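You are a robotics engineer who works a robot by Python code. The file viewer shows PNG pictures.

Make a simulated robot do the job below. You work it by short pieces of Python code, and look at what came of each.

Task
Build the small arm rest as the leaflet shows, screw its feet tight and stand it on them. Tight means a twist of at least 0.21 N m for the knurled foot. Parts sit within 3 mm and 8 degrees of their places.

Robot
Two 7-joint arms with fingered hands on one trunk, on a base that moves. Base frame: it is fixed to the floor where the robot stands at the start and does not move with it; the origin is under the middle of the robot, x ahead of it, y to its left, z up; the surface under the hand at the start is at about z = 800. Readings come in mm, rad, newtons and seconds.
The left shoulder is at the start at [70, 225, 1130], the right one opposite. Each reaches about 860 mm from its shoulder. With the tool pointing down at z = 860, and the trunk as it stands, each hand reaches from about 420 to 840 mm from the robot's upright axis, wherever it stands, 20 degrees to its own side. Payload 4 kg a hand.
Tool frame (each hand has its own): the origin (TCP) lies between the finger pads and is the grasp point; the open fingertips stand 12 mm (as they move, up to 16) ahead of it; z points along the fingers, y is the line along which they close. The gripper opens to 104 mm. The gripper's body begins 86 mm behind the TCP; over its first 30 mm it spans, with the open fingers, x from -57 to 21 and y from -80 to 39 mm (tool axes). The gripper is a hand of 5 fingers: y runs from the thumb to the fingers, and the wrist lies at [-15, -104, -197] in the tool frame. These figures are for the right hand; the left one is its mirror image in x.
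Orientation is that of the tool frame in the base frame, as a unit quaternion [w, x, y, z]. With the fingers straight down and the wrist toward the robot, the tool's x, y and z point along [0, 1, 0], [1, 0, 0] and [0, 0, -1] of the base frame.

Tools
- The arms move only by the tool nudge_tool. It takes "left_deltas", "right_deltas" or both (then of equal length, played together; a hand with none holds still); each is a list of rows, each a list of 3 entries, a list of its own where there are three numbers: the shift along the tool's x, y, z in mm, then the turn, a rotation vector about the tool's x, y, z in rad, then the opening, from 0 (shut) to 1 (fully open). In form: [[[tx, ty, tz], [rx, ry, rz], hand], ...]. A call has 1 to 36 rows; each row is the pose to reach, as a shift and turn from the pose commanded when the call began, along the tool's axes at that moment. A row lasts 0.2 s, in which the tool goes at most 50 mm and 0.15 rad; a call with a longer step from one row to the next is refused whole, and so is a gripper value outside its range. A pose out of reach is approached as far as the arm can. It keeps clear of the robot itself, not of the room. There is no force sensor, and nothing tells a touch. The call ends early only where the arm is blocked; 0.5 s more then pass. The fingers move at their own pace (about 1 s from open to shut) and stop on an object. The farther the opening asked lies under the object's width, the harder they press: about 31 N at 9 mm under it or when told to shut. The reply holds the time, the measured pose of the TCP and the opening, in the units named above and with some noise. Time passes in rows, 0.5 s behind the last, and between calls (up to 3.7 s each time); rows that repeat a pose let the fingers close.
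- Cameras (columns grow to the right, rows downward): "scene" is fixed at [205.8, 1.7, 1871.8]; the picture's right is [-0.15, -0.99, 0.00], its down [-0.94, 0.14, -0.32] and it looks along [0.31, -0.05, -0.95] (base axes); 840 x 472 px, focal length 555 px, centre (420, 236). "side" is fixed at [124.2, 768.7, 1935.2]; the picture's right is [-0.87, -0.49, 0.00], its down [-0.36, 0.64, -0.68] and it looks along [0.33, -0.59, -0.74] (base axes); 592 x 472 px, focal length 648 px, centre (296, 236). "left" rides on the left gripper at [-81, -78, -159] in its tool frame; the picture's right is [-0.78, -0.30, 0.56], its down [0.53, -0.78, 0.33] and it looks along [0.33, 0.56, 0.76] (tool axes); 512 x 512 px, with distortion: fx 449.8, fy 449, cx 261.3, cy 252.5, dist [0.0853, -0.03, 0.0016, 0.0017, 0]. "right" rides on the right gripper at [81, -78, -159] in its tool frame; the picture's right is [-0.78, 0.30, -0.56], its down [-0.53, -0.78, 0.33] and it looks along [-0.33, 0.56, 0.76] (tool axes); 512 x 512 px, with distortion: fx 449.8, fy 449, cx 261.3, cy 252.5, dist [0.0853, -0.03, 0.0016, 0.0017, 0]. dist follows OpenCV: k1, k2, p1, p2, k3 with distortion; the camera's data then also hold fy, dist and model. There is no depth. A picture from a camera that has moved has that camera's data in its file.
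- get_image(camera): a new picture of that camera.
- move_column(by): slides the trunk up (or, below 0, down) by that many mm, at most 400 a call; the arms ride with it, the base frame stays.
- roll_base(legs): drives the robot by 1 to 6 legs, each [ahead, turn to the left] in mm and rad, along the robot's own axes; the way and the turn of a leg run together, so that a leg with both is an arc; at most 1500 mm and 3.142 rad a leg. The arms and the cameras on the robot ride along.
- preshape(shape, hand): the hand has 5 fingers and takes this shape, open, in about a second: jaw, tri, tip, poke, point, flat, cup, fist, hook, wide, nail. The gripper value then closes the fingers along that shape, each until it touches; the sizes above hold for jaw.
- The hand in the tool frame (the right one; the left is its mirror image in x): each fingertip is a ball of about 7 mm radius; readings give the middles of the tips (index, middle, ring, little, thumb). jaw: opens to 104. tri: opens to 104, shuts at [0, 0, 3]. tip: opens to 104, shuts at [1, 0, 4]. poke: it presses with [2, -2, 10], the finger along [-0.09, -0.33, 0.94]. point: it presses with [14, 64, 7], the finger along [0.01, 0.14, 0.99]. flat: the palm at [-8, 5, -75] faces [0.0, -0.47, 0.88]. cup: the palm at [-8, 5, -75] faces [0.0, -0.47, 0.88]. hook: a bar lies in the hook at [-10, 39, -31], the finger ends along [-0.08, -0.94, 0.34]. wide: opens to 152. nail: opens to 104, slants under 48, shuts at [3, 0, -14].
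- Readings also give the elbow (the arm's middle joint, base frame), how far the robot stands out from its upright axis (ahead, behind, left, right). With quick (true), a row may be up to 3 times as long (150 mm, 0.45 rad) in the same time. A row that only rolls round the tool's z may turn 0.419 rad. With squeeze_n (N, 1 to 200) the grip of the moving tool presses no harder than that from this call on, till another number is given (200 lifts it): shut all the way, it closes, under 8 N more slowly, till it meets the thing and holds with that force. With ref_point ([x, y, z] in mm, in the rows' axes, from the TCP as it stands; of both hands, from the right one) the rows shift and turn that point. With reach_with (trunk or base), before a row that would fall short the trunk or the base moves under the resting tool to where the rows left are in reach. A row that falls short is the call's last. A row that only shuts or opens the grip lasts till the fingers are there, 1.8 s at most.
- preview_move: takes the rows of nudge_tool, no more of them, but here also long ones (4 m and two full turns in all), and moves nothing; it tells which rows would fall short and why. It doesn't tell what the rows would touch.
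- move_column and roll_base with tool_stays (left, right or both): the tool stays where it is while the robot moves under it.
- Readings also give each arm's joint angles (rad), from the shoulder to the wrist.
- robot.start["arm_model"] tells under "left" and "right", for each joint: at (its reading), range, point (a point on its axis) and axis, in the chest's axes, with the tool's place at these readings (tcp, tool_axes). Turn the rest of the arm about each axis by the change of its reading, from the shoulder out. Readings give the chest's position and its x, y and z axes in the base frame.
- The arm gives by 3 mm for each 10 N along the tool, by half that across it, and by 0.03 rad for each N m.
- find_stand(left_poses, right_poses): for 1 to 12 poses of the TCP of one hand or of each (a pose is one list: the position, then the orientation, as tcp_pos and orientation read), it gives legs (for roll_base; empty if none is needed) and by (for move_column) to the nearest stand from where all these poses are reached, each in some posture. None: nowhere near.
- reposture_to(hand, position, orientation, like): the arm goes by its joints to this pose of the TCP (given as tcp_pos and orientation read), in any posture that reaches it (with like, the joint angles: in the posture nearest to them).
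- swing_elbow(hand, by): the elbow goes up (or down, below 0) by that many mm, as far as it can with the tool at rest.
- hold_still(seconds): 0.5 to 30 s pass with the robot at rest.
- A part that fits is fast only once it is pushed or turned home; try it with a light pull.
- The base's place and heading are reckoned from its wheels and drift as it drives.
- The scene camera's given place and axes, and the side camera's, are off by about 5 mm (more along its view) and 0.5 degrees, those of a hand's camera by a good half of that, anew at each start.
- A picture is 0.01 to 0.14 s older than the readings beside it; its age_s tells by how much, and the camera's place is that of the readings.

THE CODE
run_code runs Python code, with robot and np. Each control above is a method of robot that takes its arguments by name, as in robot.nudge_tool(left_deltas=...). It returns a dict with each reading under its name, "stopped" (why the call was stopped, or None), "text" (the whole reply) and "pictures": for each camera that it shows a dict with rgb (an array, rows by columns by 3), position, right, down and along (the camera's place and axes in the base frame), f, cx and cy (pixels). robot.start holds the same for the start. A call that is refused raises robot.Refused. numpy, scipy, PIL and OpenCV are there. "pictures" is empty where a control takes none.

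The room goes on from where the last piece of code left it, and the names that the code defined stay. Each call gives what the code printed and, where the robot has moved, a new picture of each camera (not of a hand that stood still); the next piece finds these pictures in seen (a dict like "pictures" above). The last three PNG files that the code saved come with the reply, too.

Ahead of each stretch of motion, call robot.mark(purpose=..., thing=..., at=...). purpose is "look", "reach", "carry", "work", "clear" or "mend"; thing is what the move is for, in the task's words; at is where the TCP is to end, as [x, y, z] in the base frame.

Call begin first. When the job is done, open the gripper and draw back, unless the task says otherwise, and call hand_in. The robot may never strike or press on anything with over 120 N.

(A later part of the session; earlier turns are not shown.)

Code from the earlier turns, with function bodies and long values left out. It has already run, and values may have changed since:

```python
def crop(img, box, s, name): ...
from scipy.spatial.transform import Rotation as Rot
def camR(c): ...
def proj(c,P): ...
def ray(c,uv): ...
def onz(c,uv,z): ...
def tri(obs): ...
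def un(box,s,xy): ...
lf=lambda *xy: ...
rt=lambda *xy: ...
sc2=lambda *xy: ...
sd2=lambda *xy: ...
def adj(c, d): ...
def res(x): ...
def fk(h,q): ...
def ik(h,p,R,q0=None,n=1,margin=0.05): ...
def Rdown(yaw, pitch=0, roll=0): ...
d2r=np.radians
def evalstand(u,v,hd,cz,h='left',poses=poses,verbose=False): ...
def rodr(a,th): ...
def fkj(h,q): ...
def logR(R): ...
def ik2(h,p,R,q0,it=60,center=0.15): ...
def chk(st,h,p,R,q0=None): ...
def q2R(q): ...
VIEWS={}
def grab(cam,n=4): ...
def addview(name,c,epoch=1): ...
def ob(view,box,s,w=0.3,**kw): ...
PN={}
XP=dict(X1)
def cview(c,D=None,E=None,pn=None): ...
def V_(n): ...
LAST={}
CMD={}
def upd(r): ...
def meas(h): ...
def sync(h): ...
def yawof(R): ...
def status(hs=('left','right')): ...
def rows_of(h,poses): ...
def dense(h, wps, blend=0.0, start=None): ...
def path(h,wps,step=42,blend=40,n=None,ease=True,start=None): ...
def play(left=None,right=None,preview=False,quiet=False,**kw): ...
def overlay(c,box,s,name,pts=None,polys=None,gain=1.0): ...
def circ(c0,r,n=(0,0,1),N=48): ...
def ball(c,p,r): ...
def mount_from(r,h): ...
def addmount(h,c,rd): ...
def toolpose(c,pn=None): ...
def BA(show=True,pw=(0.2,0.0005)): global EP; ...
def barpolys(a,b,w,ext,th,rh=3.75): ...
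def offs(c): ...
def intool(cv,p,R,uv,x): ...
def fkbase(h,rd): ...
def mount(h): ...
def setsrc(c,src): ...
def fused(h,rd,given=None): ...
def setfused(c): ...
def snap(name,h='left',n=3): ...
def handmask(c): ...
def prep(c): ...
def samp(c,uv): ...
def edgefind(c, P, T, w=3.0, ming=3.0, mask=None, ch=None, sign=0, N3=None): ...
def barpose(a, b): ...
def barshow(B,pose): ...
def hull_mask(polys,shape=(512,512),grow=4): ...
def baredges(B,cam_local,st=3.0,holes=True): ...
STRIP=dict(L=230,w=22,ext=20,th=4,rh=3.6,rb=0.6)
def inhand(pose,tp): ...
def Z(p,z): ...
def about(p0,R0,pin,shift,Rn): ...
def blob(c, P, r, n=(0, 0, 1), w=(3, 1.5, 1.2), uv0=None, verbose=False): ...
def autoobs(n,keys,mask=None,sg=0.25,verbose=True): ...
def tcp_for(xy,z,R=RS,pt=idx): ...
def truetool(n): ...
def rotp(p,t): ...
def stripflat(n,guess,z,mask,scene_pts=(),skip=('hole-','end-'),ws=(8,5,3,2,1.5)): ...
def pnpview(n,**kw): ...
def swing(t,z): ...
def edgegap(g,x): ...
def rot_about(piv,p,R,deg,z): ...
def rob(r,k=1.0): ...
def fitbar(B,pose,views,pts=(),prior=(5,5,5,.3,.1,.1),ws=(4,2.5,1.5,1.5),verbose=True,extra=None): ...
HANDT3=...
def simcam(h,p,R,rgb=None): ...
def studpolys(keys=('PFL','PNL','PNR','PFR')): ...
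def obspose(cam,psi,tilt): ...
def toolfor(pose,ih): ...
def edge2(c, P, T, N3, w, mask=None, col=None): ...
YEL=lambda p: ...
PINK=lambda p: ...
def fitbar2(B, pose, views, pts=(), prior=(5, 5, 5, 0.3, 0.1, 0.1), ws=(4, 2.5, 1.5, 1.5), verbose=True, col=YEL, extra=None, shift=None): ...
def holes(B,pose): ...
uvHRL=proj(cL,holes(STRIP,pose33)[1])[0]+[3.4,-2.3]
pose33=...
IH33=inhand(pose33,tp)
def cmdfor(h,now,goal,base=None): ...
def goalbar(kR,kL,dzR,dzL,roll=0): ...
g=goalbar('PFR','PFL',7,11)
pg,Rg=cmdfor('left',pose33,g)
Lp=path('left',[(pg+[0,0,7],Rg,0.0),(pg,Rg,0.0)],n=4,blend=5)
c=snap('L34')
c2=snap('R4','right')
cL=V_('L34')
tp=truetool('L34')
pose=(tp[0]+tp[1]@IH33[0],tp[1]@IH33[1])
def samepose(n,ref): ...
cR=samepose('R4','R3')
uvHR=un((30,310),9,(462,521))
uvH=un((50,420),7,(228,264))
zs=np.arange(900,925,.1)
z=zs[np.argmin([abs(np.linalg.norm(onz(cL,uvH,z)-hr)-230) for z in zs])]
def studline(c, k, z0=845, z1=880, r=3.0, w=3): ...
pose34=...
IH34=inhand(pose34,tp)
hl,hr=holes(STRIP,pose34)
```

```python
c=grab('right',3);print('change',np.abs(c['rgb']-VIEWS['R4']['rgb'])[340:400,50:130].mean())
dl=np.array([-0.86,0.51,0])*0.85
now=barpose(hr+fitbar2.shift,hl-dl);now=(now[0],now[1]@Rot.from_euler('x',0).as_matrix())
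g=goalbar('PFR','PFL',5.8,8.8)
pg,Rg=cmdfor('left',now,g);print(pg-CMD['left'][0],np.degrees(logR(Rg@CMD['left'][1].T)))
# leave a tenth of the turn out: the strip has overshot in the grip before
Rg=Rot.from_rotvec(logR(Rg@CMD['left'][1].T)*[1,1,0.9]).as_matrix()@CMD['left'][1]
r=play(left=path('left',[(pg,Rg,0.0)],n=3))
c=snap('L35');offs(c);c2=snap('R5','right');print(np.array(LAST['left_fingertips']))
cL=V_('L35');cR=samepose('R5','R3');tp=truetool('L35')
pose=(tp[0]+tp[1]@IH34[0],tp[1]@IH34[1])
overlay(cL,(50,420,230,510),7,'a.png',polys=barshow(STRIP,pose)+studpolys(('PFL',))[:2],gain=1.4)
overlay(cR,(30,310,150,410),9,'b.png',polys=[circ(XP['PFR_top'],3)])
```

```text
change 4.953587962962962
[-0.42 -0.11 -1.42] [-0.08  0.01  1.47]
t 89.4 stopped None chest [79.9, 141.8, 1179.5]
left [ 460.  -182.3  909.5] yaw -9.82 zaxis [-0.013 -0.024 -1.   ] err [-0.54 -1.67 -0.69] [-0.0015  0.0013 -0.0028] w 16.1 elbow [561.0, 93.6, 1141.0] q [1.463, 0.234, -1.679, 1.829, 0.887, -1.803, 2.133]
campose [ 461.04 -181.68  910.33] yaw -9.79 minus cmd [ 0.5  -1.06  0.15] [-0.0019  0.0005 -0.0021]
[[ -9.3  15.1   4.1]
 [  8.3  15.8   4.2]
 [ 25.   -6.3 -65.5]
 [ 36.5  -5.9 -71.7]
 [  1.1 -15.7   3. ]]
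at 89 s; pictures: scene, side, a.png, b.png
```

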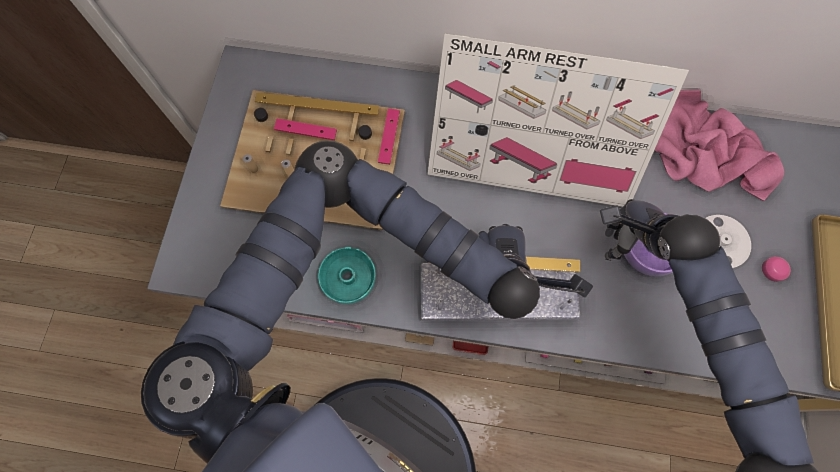

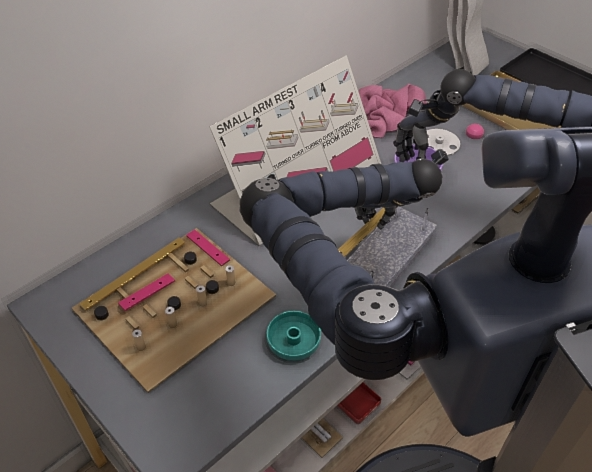

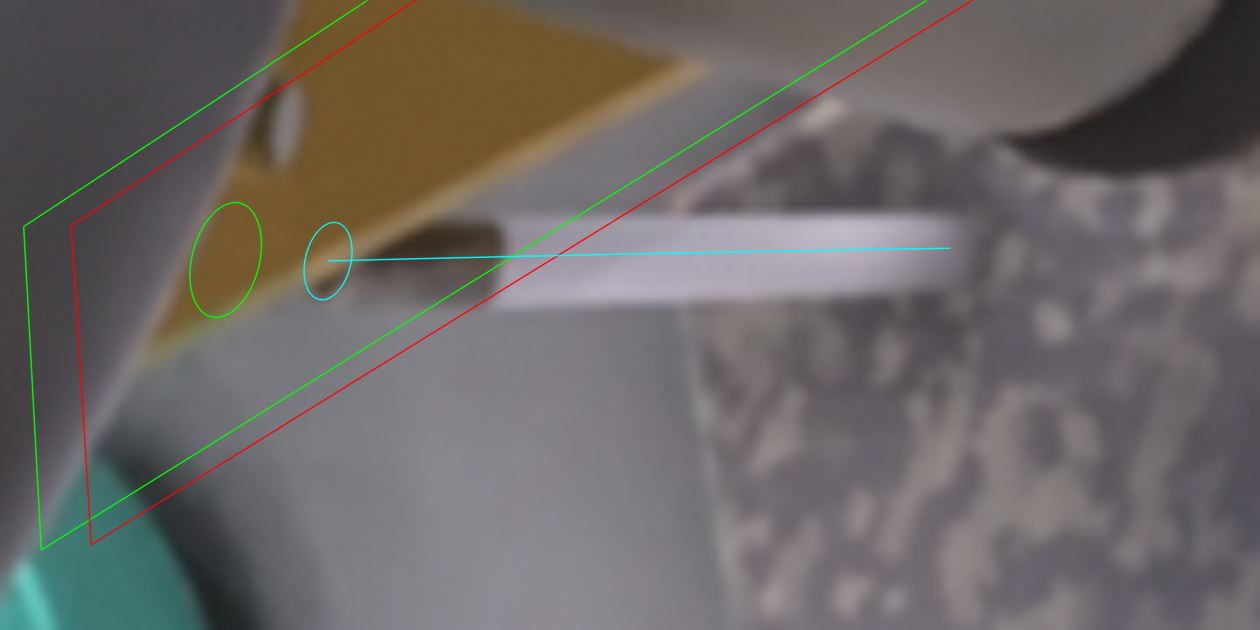

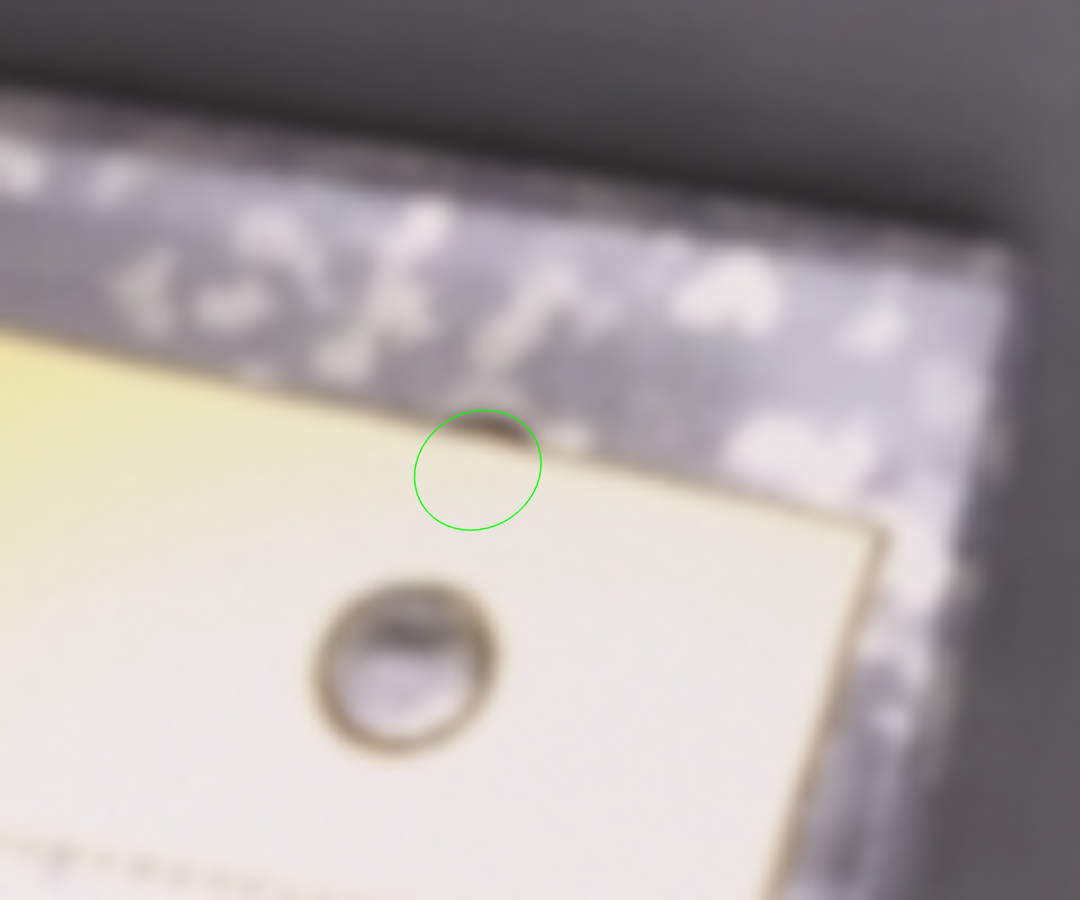

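```python
def quickyaw(c):
    # in-hand line of the strip from the colour outline in the left picture (rows at fixed columns)
    im=np.asarray(c['rgb'],float);f=im[...,0]-im[...,2];o=[]
    for x in(340,500):
        col=f[100:380,x-1:x+2].mean(1);i=np.where(col>45)[0];o.append((100+i.min(),100+i.max()))
    return o
for n in('L32','L33','L34','L35'):print(n,quickyaw(VIEWS[n]))
for i in range(3): print('now',quickyaw(grab('left',1)))
for i in range(3):
    r=upd(robot.hold_still(seconds=0.5));c=grab('left',1);print(r['time'] if 'time' in r else '',quickyaw(c),np.array(r['left_fingertips'])[[0,1,4]].tolist())
print(r['text'])
```

```text
L32 [(np.int64(268), np.int64(326)), (np.int64(171), np.int64(240))]
L33 [(np.int64(100), np.int64(325)), (np.int64(157), np.int64(226))]
L34 [(np.int64(266), np.int64(327)), (np.int64(165), np.int64(234))]
L35 [(np.int64(272), np.int64(331)), (np.int64(182), np.int64(252))]
now [(np.int64(272), np.int64(331)), (np.int64(182), np.int64(252))]
now [(np.int64(272), np.int64(331)), (np.int64(182), np.int64(252))]
now [(np.int64(272), np.int64(331)), (np.int64(182), np.int64(252))]
 [(np.int64(270), np.int64(330)), (np.int64(178), np.int64(248))] [[-9.3, 15.4, 4.0], [8.3, 15.8, 4.2], [1.1, -15.7, 3.0]]
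 [(np.int64(270), np.int64(330)), (np.int64(177), np.int64(247))] [[-9.0, 16.5, 4.1], [8.3, 15.8, 4.2], [0.0, -15.9, 1.8]]
 [(np.int64(267), np.int64(328)), (np.int64(170), np.int64(240))] [[-9.0, 16.5, 4.1], [8.3, 15.8, 4.2], [0.0, -15.9, 1.8]]
time_s: 90.9
left_tcp_pos: [459.9, -182.2, 909.6]
left_orientation: [0.005, 0.765, 0.644, -0.013]
left_grip_width: 15.8
left_shape: tri
left_fingertips: [[-9.0, 16.5, 4.1], [8.3, 15.8, 4.2], [25.0, -6.3, -65.5], [36.5, -5.9, -71.7], [0.0, -15.9, 1.8]]
left_joint angles: [1.463, 0.234, -1.679, 1.829, 0.887, -1.803, 2.133]
left_elbow: [561.0, 93.6, 1141.0]
right_tcp_pos: [455.5, -360.1, 951.6]
right_orientation: [-0.139, 0.835, 0.532, -0.003]
right_grip_width: 29.3
right_shape: jaw
right_fingertips: [[5.2, 21.7, 4.4], [-11.5, 21.4, 4.7], [-26.8, 24.4, -0.4], [-42.5, 24.5, -11.8], [-0.1, -24.6, 3.2]]
right_joint angles: [1.543, 0.62, -1.574, 1.449, 1.44, -1.133, 0.614]
right_elbow: [78.7, -390.9, 1170.9]
trunk travel left (down, up): [-675.0, 265.0]
robot x, y, heading: [78.2, 141.6, -0.721]
stands out: [686.0, 270.0, 337.0, 469.0]
chest position: [79.8, 142.0, 1179.5]
chest axes: [[0.7499, -0.6616, -0.0003], [0.6616, 0.7499, 0.0001], [0.0001, -0.0002, 1.0]]
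at 91 s; pictures: scene, side
```

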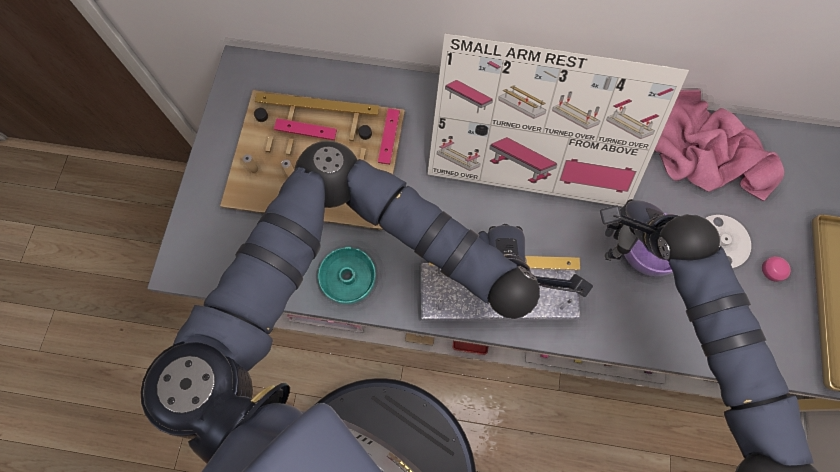

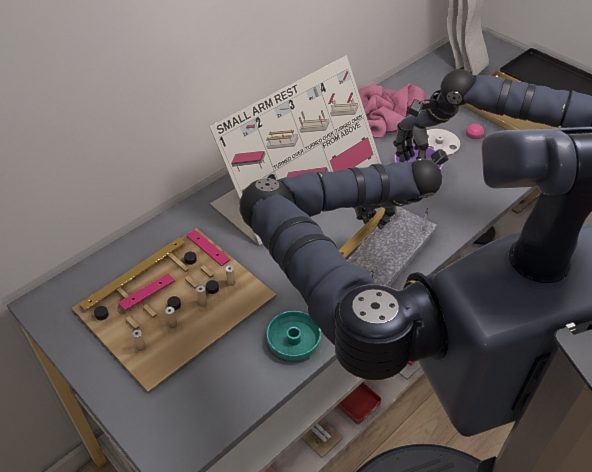

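```python
for n in('L33','R3','scene33','L34','R4','L35','R5'):print(n,{k:v for k,v in VIEWS[n].items() if k in('age_s','time_s','exposure')},[k for k in VIEWS[n]] if n=='R5' else '')
def edgerow(c,x,y0,y1,thr=None):
    im=np.asarray(c['rgb'],float);f=(im[...,0]-im[...,2])[y0:y1,x-2:x+3].mean(1);thr=0.5*(np.percentile(f,90)+np.percentile(f,10))
    i=np.where(f>thr)[0];a,b=i.min(),i.max();return round(y0+a-(f[a]-thr)/(f[a]-f[a-1]),2),round(y0+b+(f[b]-thr)/(f[b]-f[b+1]),2)
for i in range(6):
    r=robot.get_image(camera='left');c=r['pictures']['left'];print(r.get('time_s'),c.get('age_s'),edgerow(c,500,130,290))
for i in range(4):
    r=robot.get_image(camera='right');c=r['pictures']['right'];print(r.get('time_s'),c.get('age_s'))
print(r['text'])
cR=dict(V_('R3'));cR['rgb']=c['rgb'];overlay(cR,(30,310,150,410),9,'b.png',polys=[circ(XP['PFR_top'],3)])
```

```text
L33 {'age_s': 0.032} 
R3 {'age_s': 0.029} 
scene33 {'age_s': 0.104} 
L34 {'age_s': 0.038} 
R4 {'age_s': 0.035} 
L35 {'age_s': 0.026} 
R5 {'age_s': 0.023} ['position', 'right', 'down', 'along', 'f', 'cx', 'cy', 'fy', 'dist', 'model', 'age_s', 'rgb', 'cam', 'epoch', 'given', 'rd', 'tips', 'cmd']
None 0.03 (np.float64(169.56), np.float64(239.36))
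None 0.03 (np.float64(169.53), np.float64(239.32))
None 0.03 (np.float64(169.54), np.float64(239.36))
None 0.03 (np.float64(169.53), np.float64(239.36))
None 0.03 (np.float64(169.54), np.float64(239.37))
None 0.03 (np.float64(169.53), np.float64(239.33))
None 0.027
None 0.027
None 0.027
None 0.027
taken
at 91 s; pictures: b.png
```

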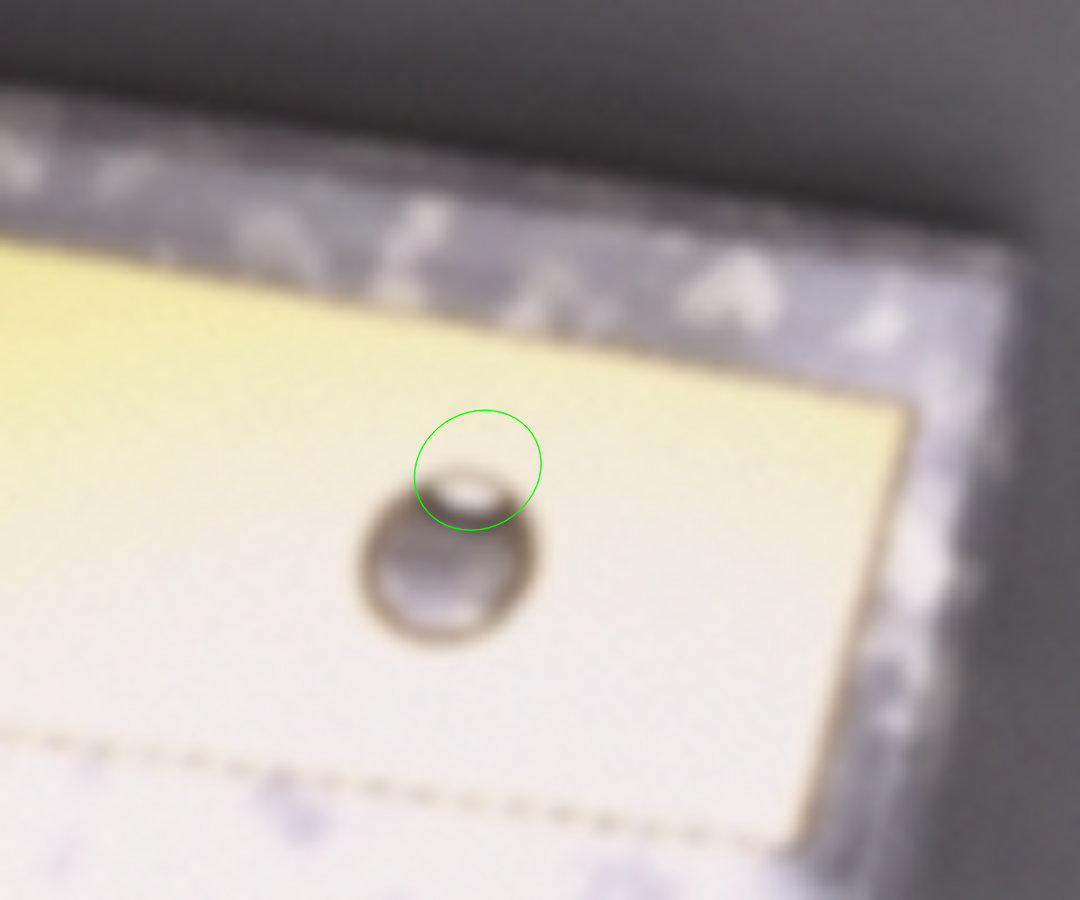

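```python
sc=addview('scene36',grab('scene',6),0);print(sc['age_s'])
hrn=onz(cR,un((30,310),9,(448,557)),905.7);print(hrn,hrn-XP['PFR_top'])
overlay(V_('scene36'),(540,245,590,280),20,'a.png',polys=[circ(hrn,3.6)])
c=V_('scene33');overlay(c,(540,230,590,265),20,'b.png',polys=[circ(XP['A33_R'],3.6)])
```

```text
0.102
[ 442.3  -291.27  905.7 ] [-4.2   0.94  5.8 ]
at 91 s; pictures: a.png, b.png
```

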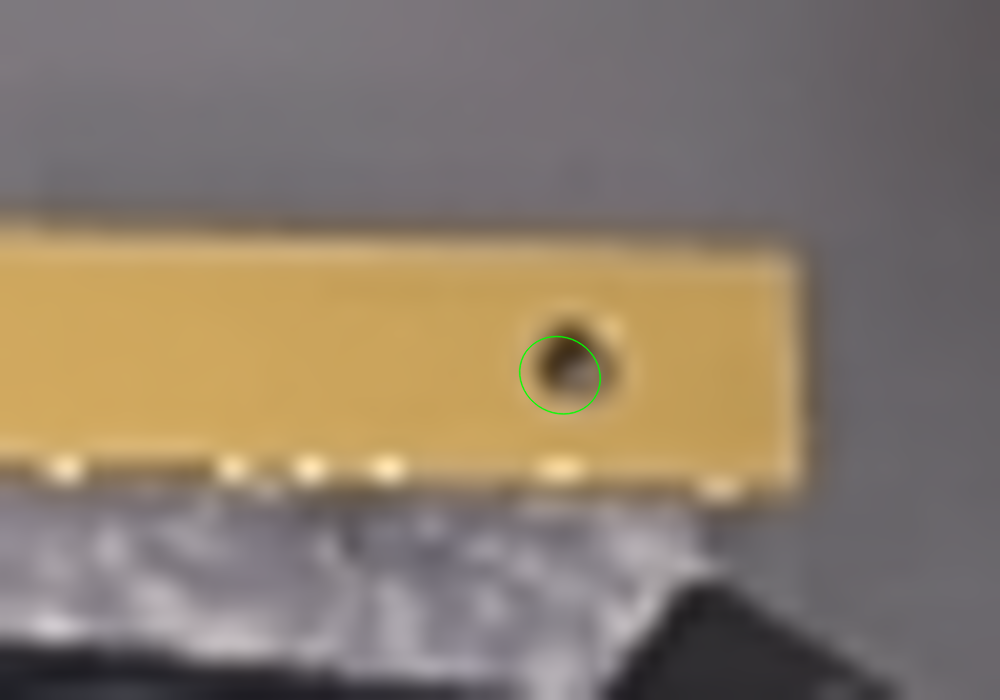

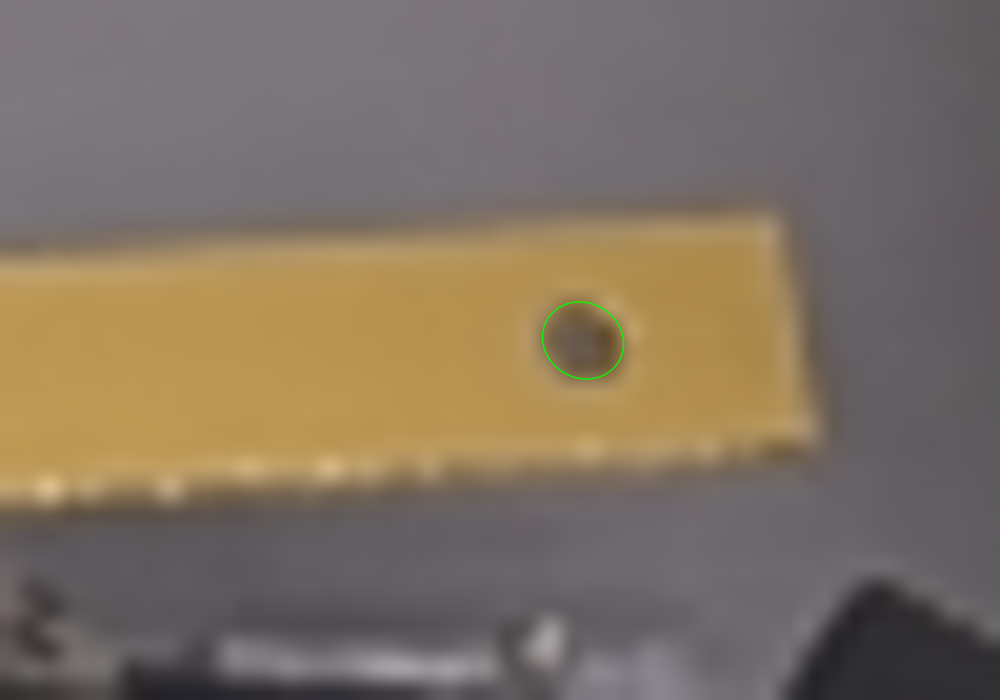

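```python
c=snap('L36');cL=samepose('L36','L35');tp=truetool('L35')
print(studline(cL,'PFL',850,878))
overlay(cL,(50,420,230,510),7,'a.png',gain=1.4)
```

```text
(array([-0.87,  0.5 ,  0.  ]), np.float64(0.2811173940429639), np.float64(3.098121258769898))
at 91 s; pictures: a.png
```

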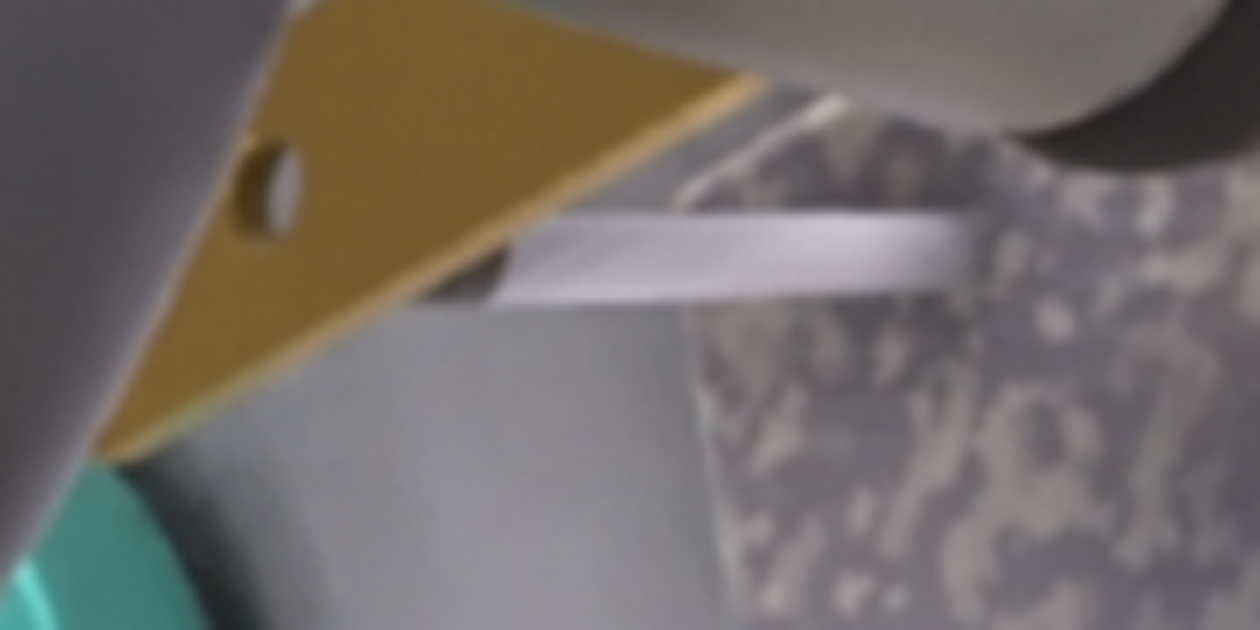

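```python
uvH=un((50,420),7,(264,188));uvHR=un((30,310),9,(448,557))
def stripfit(cL,cR,uvH,uvHR,zR,kR='PFR',kL='PFL',verbose=True):
    hr=onz(cR,uvHR,zR);zs=np.arange(zR-40,zR+40,.1);z=zs[np.argmin([abs(np.linalg.norm(onz(cL,uvH,z)-hr)-230) for z in zs])]
    ps=fitbar2(STRIP,barpose(hr,onz(cL,uvH,z)),[(cL,HANDT3,('end','hole'),0.2),(cR,None,('end','hole','side'),0.3)],pts=[(cL,[115,0,0],uvH,0.3),(cR,[-115,0,0],uvHR,0.15)],ws=(5,3,2,1.5),shift=0.6,verbose=verbose)
    hl,hr=holes(STRIP,ps);u=XP[kL+'_top']-XP[kR+'_top'];u/=np.linalg.norm(u);A=np.array([[u[1],-u[0],0],u,[0,0,1]])
    print('across,along,up  L',A@(hl-XP[kL+'_top']),' R',A@(hr+fitbar2.shift-XP[kR+'_top']));return ps
pose36=stripfit(cL,cR,uvH,uvHR,909);IH36=inhand(pose36,tp)
overlay(cL,(0,100,512,512),2.5,'a.png',polys=barshow(STRIP,pose36))
```

```text
left side-1 48 out 0.02 sd 0.10;   left side+1 30 out 0.01 sd 0.05;
    pt left [115, 0, 0] [-0.19 -0.33]
    pt right [-115, 0, 0] [-0.   -0.01]
    moved [-0.1  -0.19 -0.72] [ 0.59 -0.36 -0.01] sd [0.58 0.27 0.66] [1.11 0.28 0.12] view shift [ 0.2   0.02 -0.  ] [0.5  0.56 0.6 ]
across,along,up  L [5.09 0.09 4.76]  R [-4.19  0.38 10.55]
in hand [3.82 0.48 2.71] deg [0.12 0.06 0.21]
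at 91 s; pictures: a.png
```

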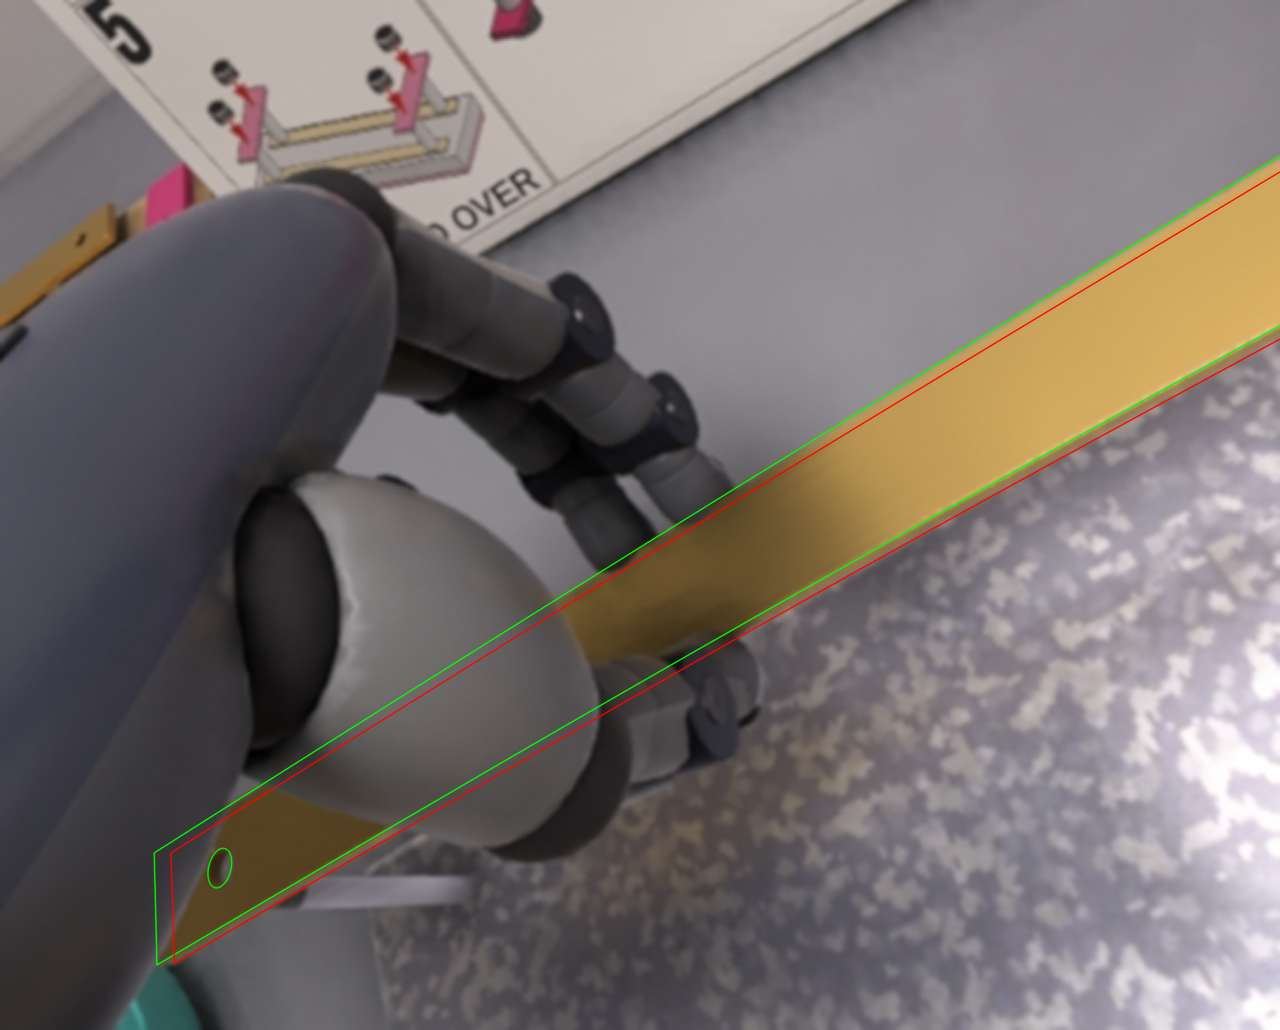

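```python
def rowgoal(kR,kL,up,tilt=0,dyaw=0,across=0,along=0):
    p,R=barpose(XP[kR+'_top'],XP[kL+'_top'])
    return p+[0,0,up]+R[:,1]*across+R[:,0]*along,Rot.from_euler('z',d2r(dyaw)).as_matrix()@R@Rot.from_euler('y',d2r(tilt)).as_matrix()
print(holes(STRIP,rowgoal('PFR','PFL',7.5,4.5,2)))
robot.mark(purpose='carry',thing='long strip',at=[461,-181,840])
base=CMD['left'];now=(pose36[0],pose36[1])
seq=[(1.5,-1.9),(3.8,-1.4),(4.5,-0.8),(4.5,0.0),(4.5,0.8),(4.5,1.6)]
Lp=[(*cmdfor('left',now,rowgoal('PFR','PFL',7.5,t,y,0,-0.1)),0.0) for t,y in seq]
r=play(left=Lp)
def look2(nl,nr,ref='R3',k='PFR',kl='PFL',box=(30,310,150,410)):
    global cL,cR,tp
    c=snap(nl);offs(c);c2=snap(nr,'right');print(np.array(LAST['left_fingertips'])[[0,1,4]].tolist())
    cL=V_(nl);cR=samepose(nr,ref);tp=truetool(nl)
    overlay(cL,(50,410,230,510),7,'a.png',polys=studpolys((kl,))[:2],gain=1.4)
    overlay(cR,box,9,'b.png',polys=[circ(XP[k+'_top'],3)])
look2('L37','R7')
```

```text
(array([472.98, -64.14, 916.35]), array([ 450.52, -292.33,  898.37]))
t 92.5 stopped None chest [79.9, 141.5, 1180.7]
left [ 460.4 -182.7  909.3] yaw -5.76 zaxis [ 0.007  0.079 -0.997] err [ 0.12 -1.45 -0.41] [ 0.0006  0.0039 -0.001 ] w 15.8 elbow [544.5, 68.7, 1160.3] q [1.51, 0.148, -1.731, 1.719, 1.0, -1.852, 2.147]
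campose [ 460.84 -181.7   909.37] yaw -5.81 minus cmd [ 0.57 -0.45 -0.35] [ 0.0006  0.0019 -0.002 ]
[[-9.0, 16.5, 4.1], [8.3, 15.8, 4.2], [0.0, -15.9, 1.8]]
at 93 s; pictures: scene, left, side, a.png, b.png
```

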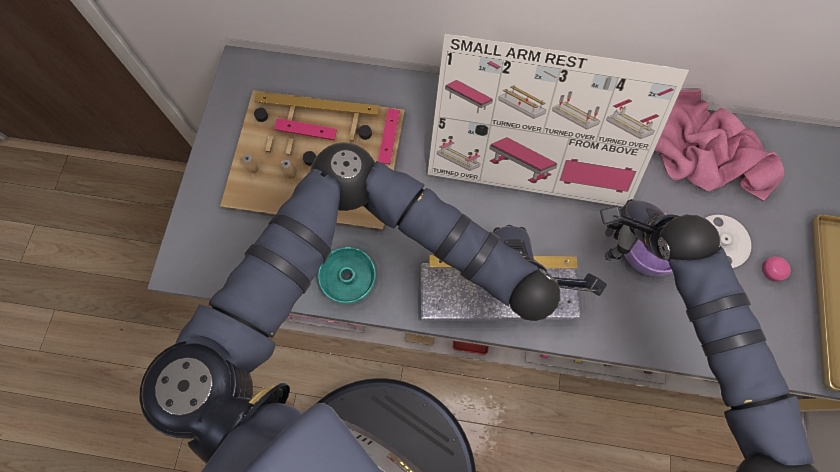

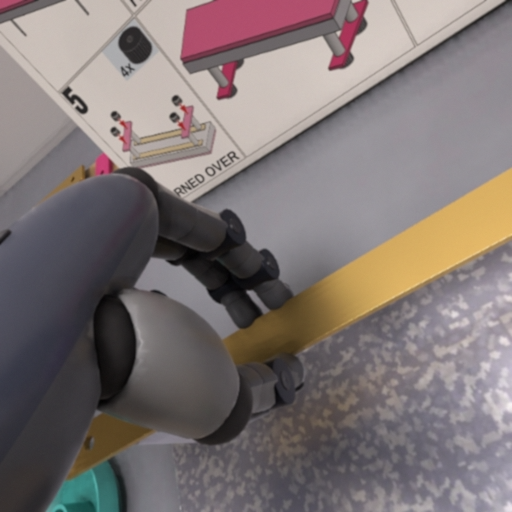

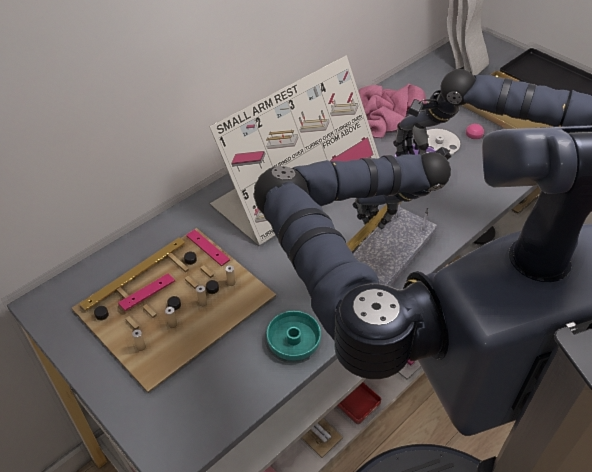

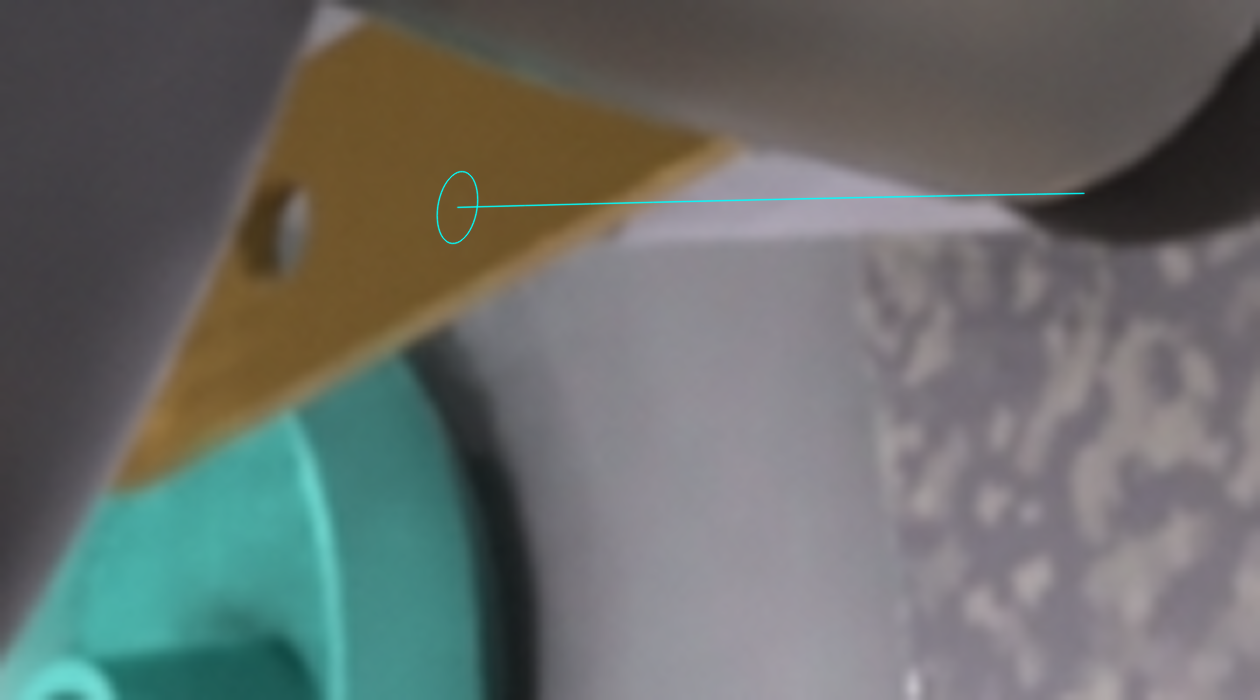

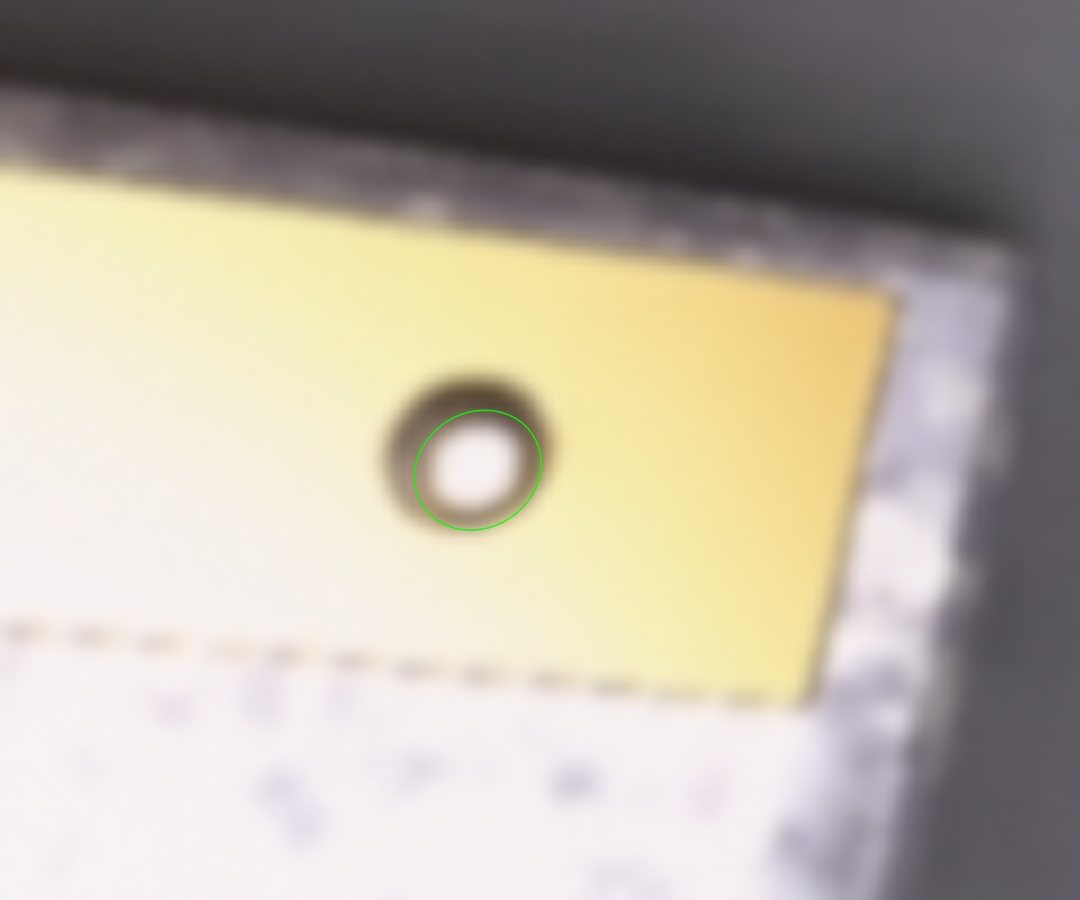

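```python
uvH=un((50,410),7,(273,230));uvHR=un((30,310),9,(469,454))
pose37=stripfit(cL,cR,uvH,uvHR,899);IH37=inhand(pose37,tp)
def studline1(c,k,z0,z1,s,r=3.05,w=3):
    t=XP[k+'_top'];d=Z(t-c['position'],0);d/=np.linalg.norm(d);n=np.cross([0,0,1.],d);zs=np.arange(z0,z1,1.5)
    P=np.array([Z(t,z)+s*r*n for z in zs]);i,uv,nn=edgefind(c,P,np.tile([0,0,1.],(len(P),1)),w=w,N3=np.tile(s*n,(len(P),1)))
    sc=((proj(c,P[i]+s*n)-proj(c,P[i]))*nn).sum(1);e=((uv-proj(c,P[i]))*nn).sum(1)/sc
    return n,(e*s).round(2)
print(studline1(cL,'PFL',850,882,1))
overlay(cL,(0,100,512,512),2.5,'a.png',polys=barshow(STRIP,pose37))
```

```text
left side-1 46 out 0.01 sd 0.15;   left side+1 30 out -0.00 sd 0.06;
    pt left [115, 0, 0] [-0.05 -0.13]
    pt right [-115, 0, 0] [-0.    0.01]
    moved [-0.15  0.07  0.04] [ 0.27  0.07 -0.09] sd [0.57 0.26 0.62] [1.13 0.3  0.13] view shift [-0.24  0.16 -0.  ] [0.48 0.56 0.6 ]
across,along,up  L [-1.31 -0.09 15.76]  R [ 0.72  0.63 -1.09]
in hand [3.57 0.39 2.46] deg [ 0.22 -0.36  1.24]
(array([-0.89,  0.45,  0.  ]), array([-0.2 , -0.22, -0.15, -0.14, -0.25, -0.3 , -0.2 , -0.12, -0.18, -0.09, -0.11, -0.12, -0.12, -0.09, -0.11, -0.12, -0.15, -0.15, -0.18, -0.18, -0.16,
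        0.03]))
at 93 s; pictures: a.png
```

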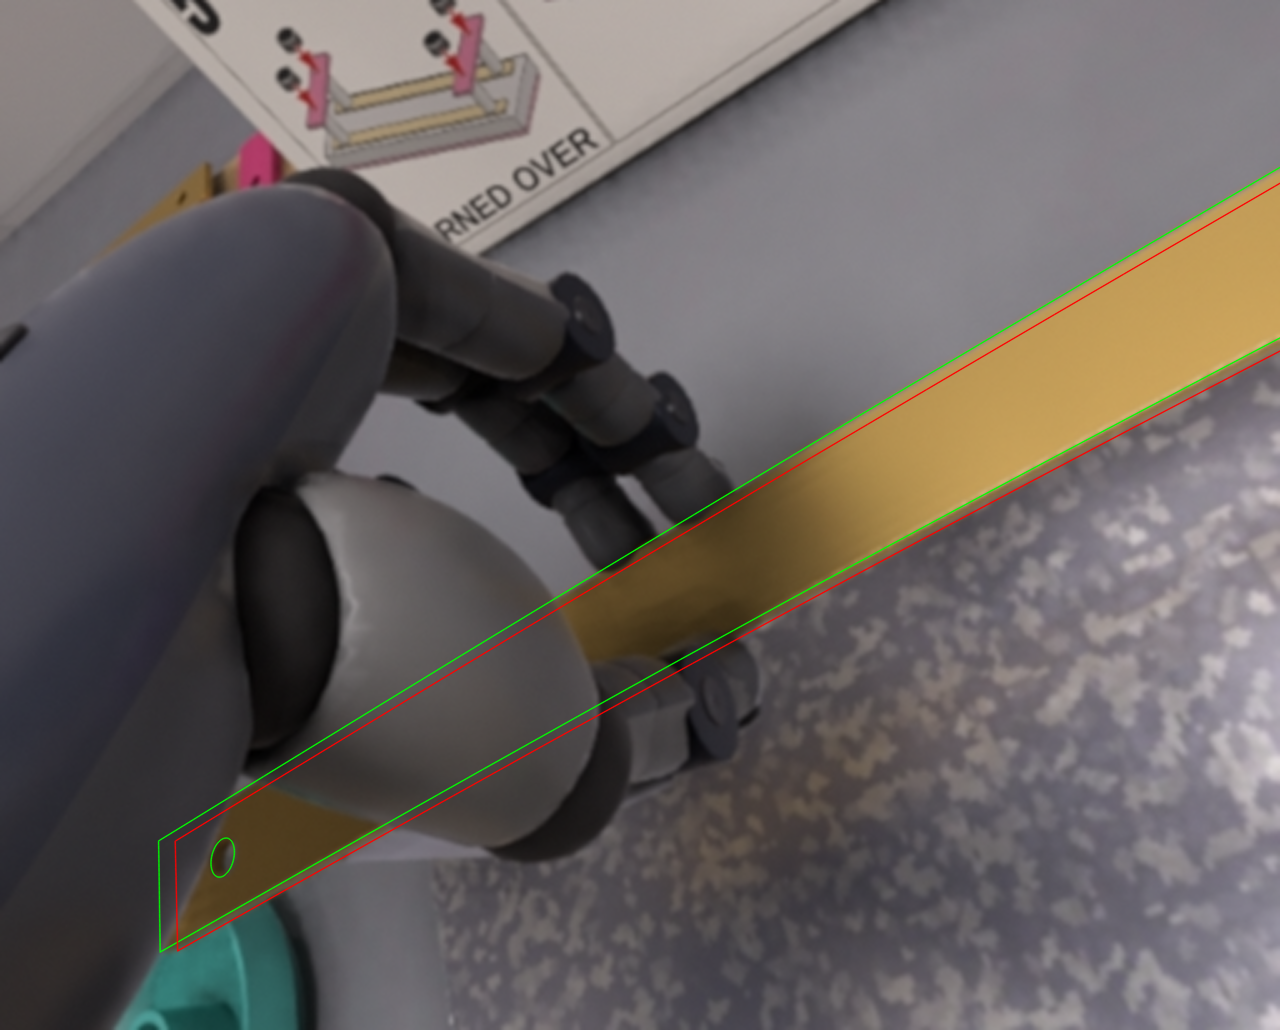

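```python
now=(pose37[0],tp[1]@IH36[1])
seq=[(5,3.7,1.1),(2,2.7,0.6),(-0.5,1.8,0.2),(-3,1.0,0),(-5.5,0.3,0)]
Lp=[(*cmdfor('left',now,rowgoal('PFR','PFL',u,t,y,0,0)),0.0) for u,t,y in seq]
r=play(left=Lp)
look2('L38','R8')
```

```text
t 93.8 stopped None chest [80.0, 141.6, 1180.7]
left [ 461.4 -180.9  897.1] yaw -7.54 zaxis [ 0.007  0.004 -1.   ] err [ 1.05  0.34 -0.03] [ 0.0009 -0.003  -0.0044] w 15.8 elbow [553.0, 83.7, 1148.0] q [1.485, 0.192, -1.751, 1.785, 0.922, -1.792, 2.189]
campose [ 461.02 -180.65  896.98] yaw -7.56 minus cmd [ 0.67  0.59 -0.15] [ 0.0006 -0.0027 -0.0047]
[[-9.0, 16.5, 4.1], [8.3, 15.8, 4.2], [0.0, -15.9, 1.8]]
at 94 s; pictures: scene, left, side, a.png, b.png
```

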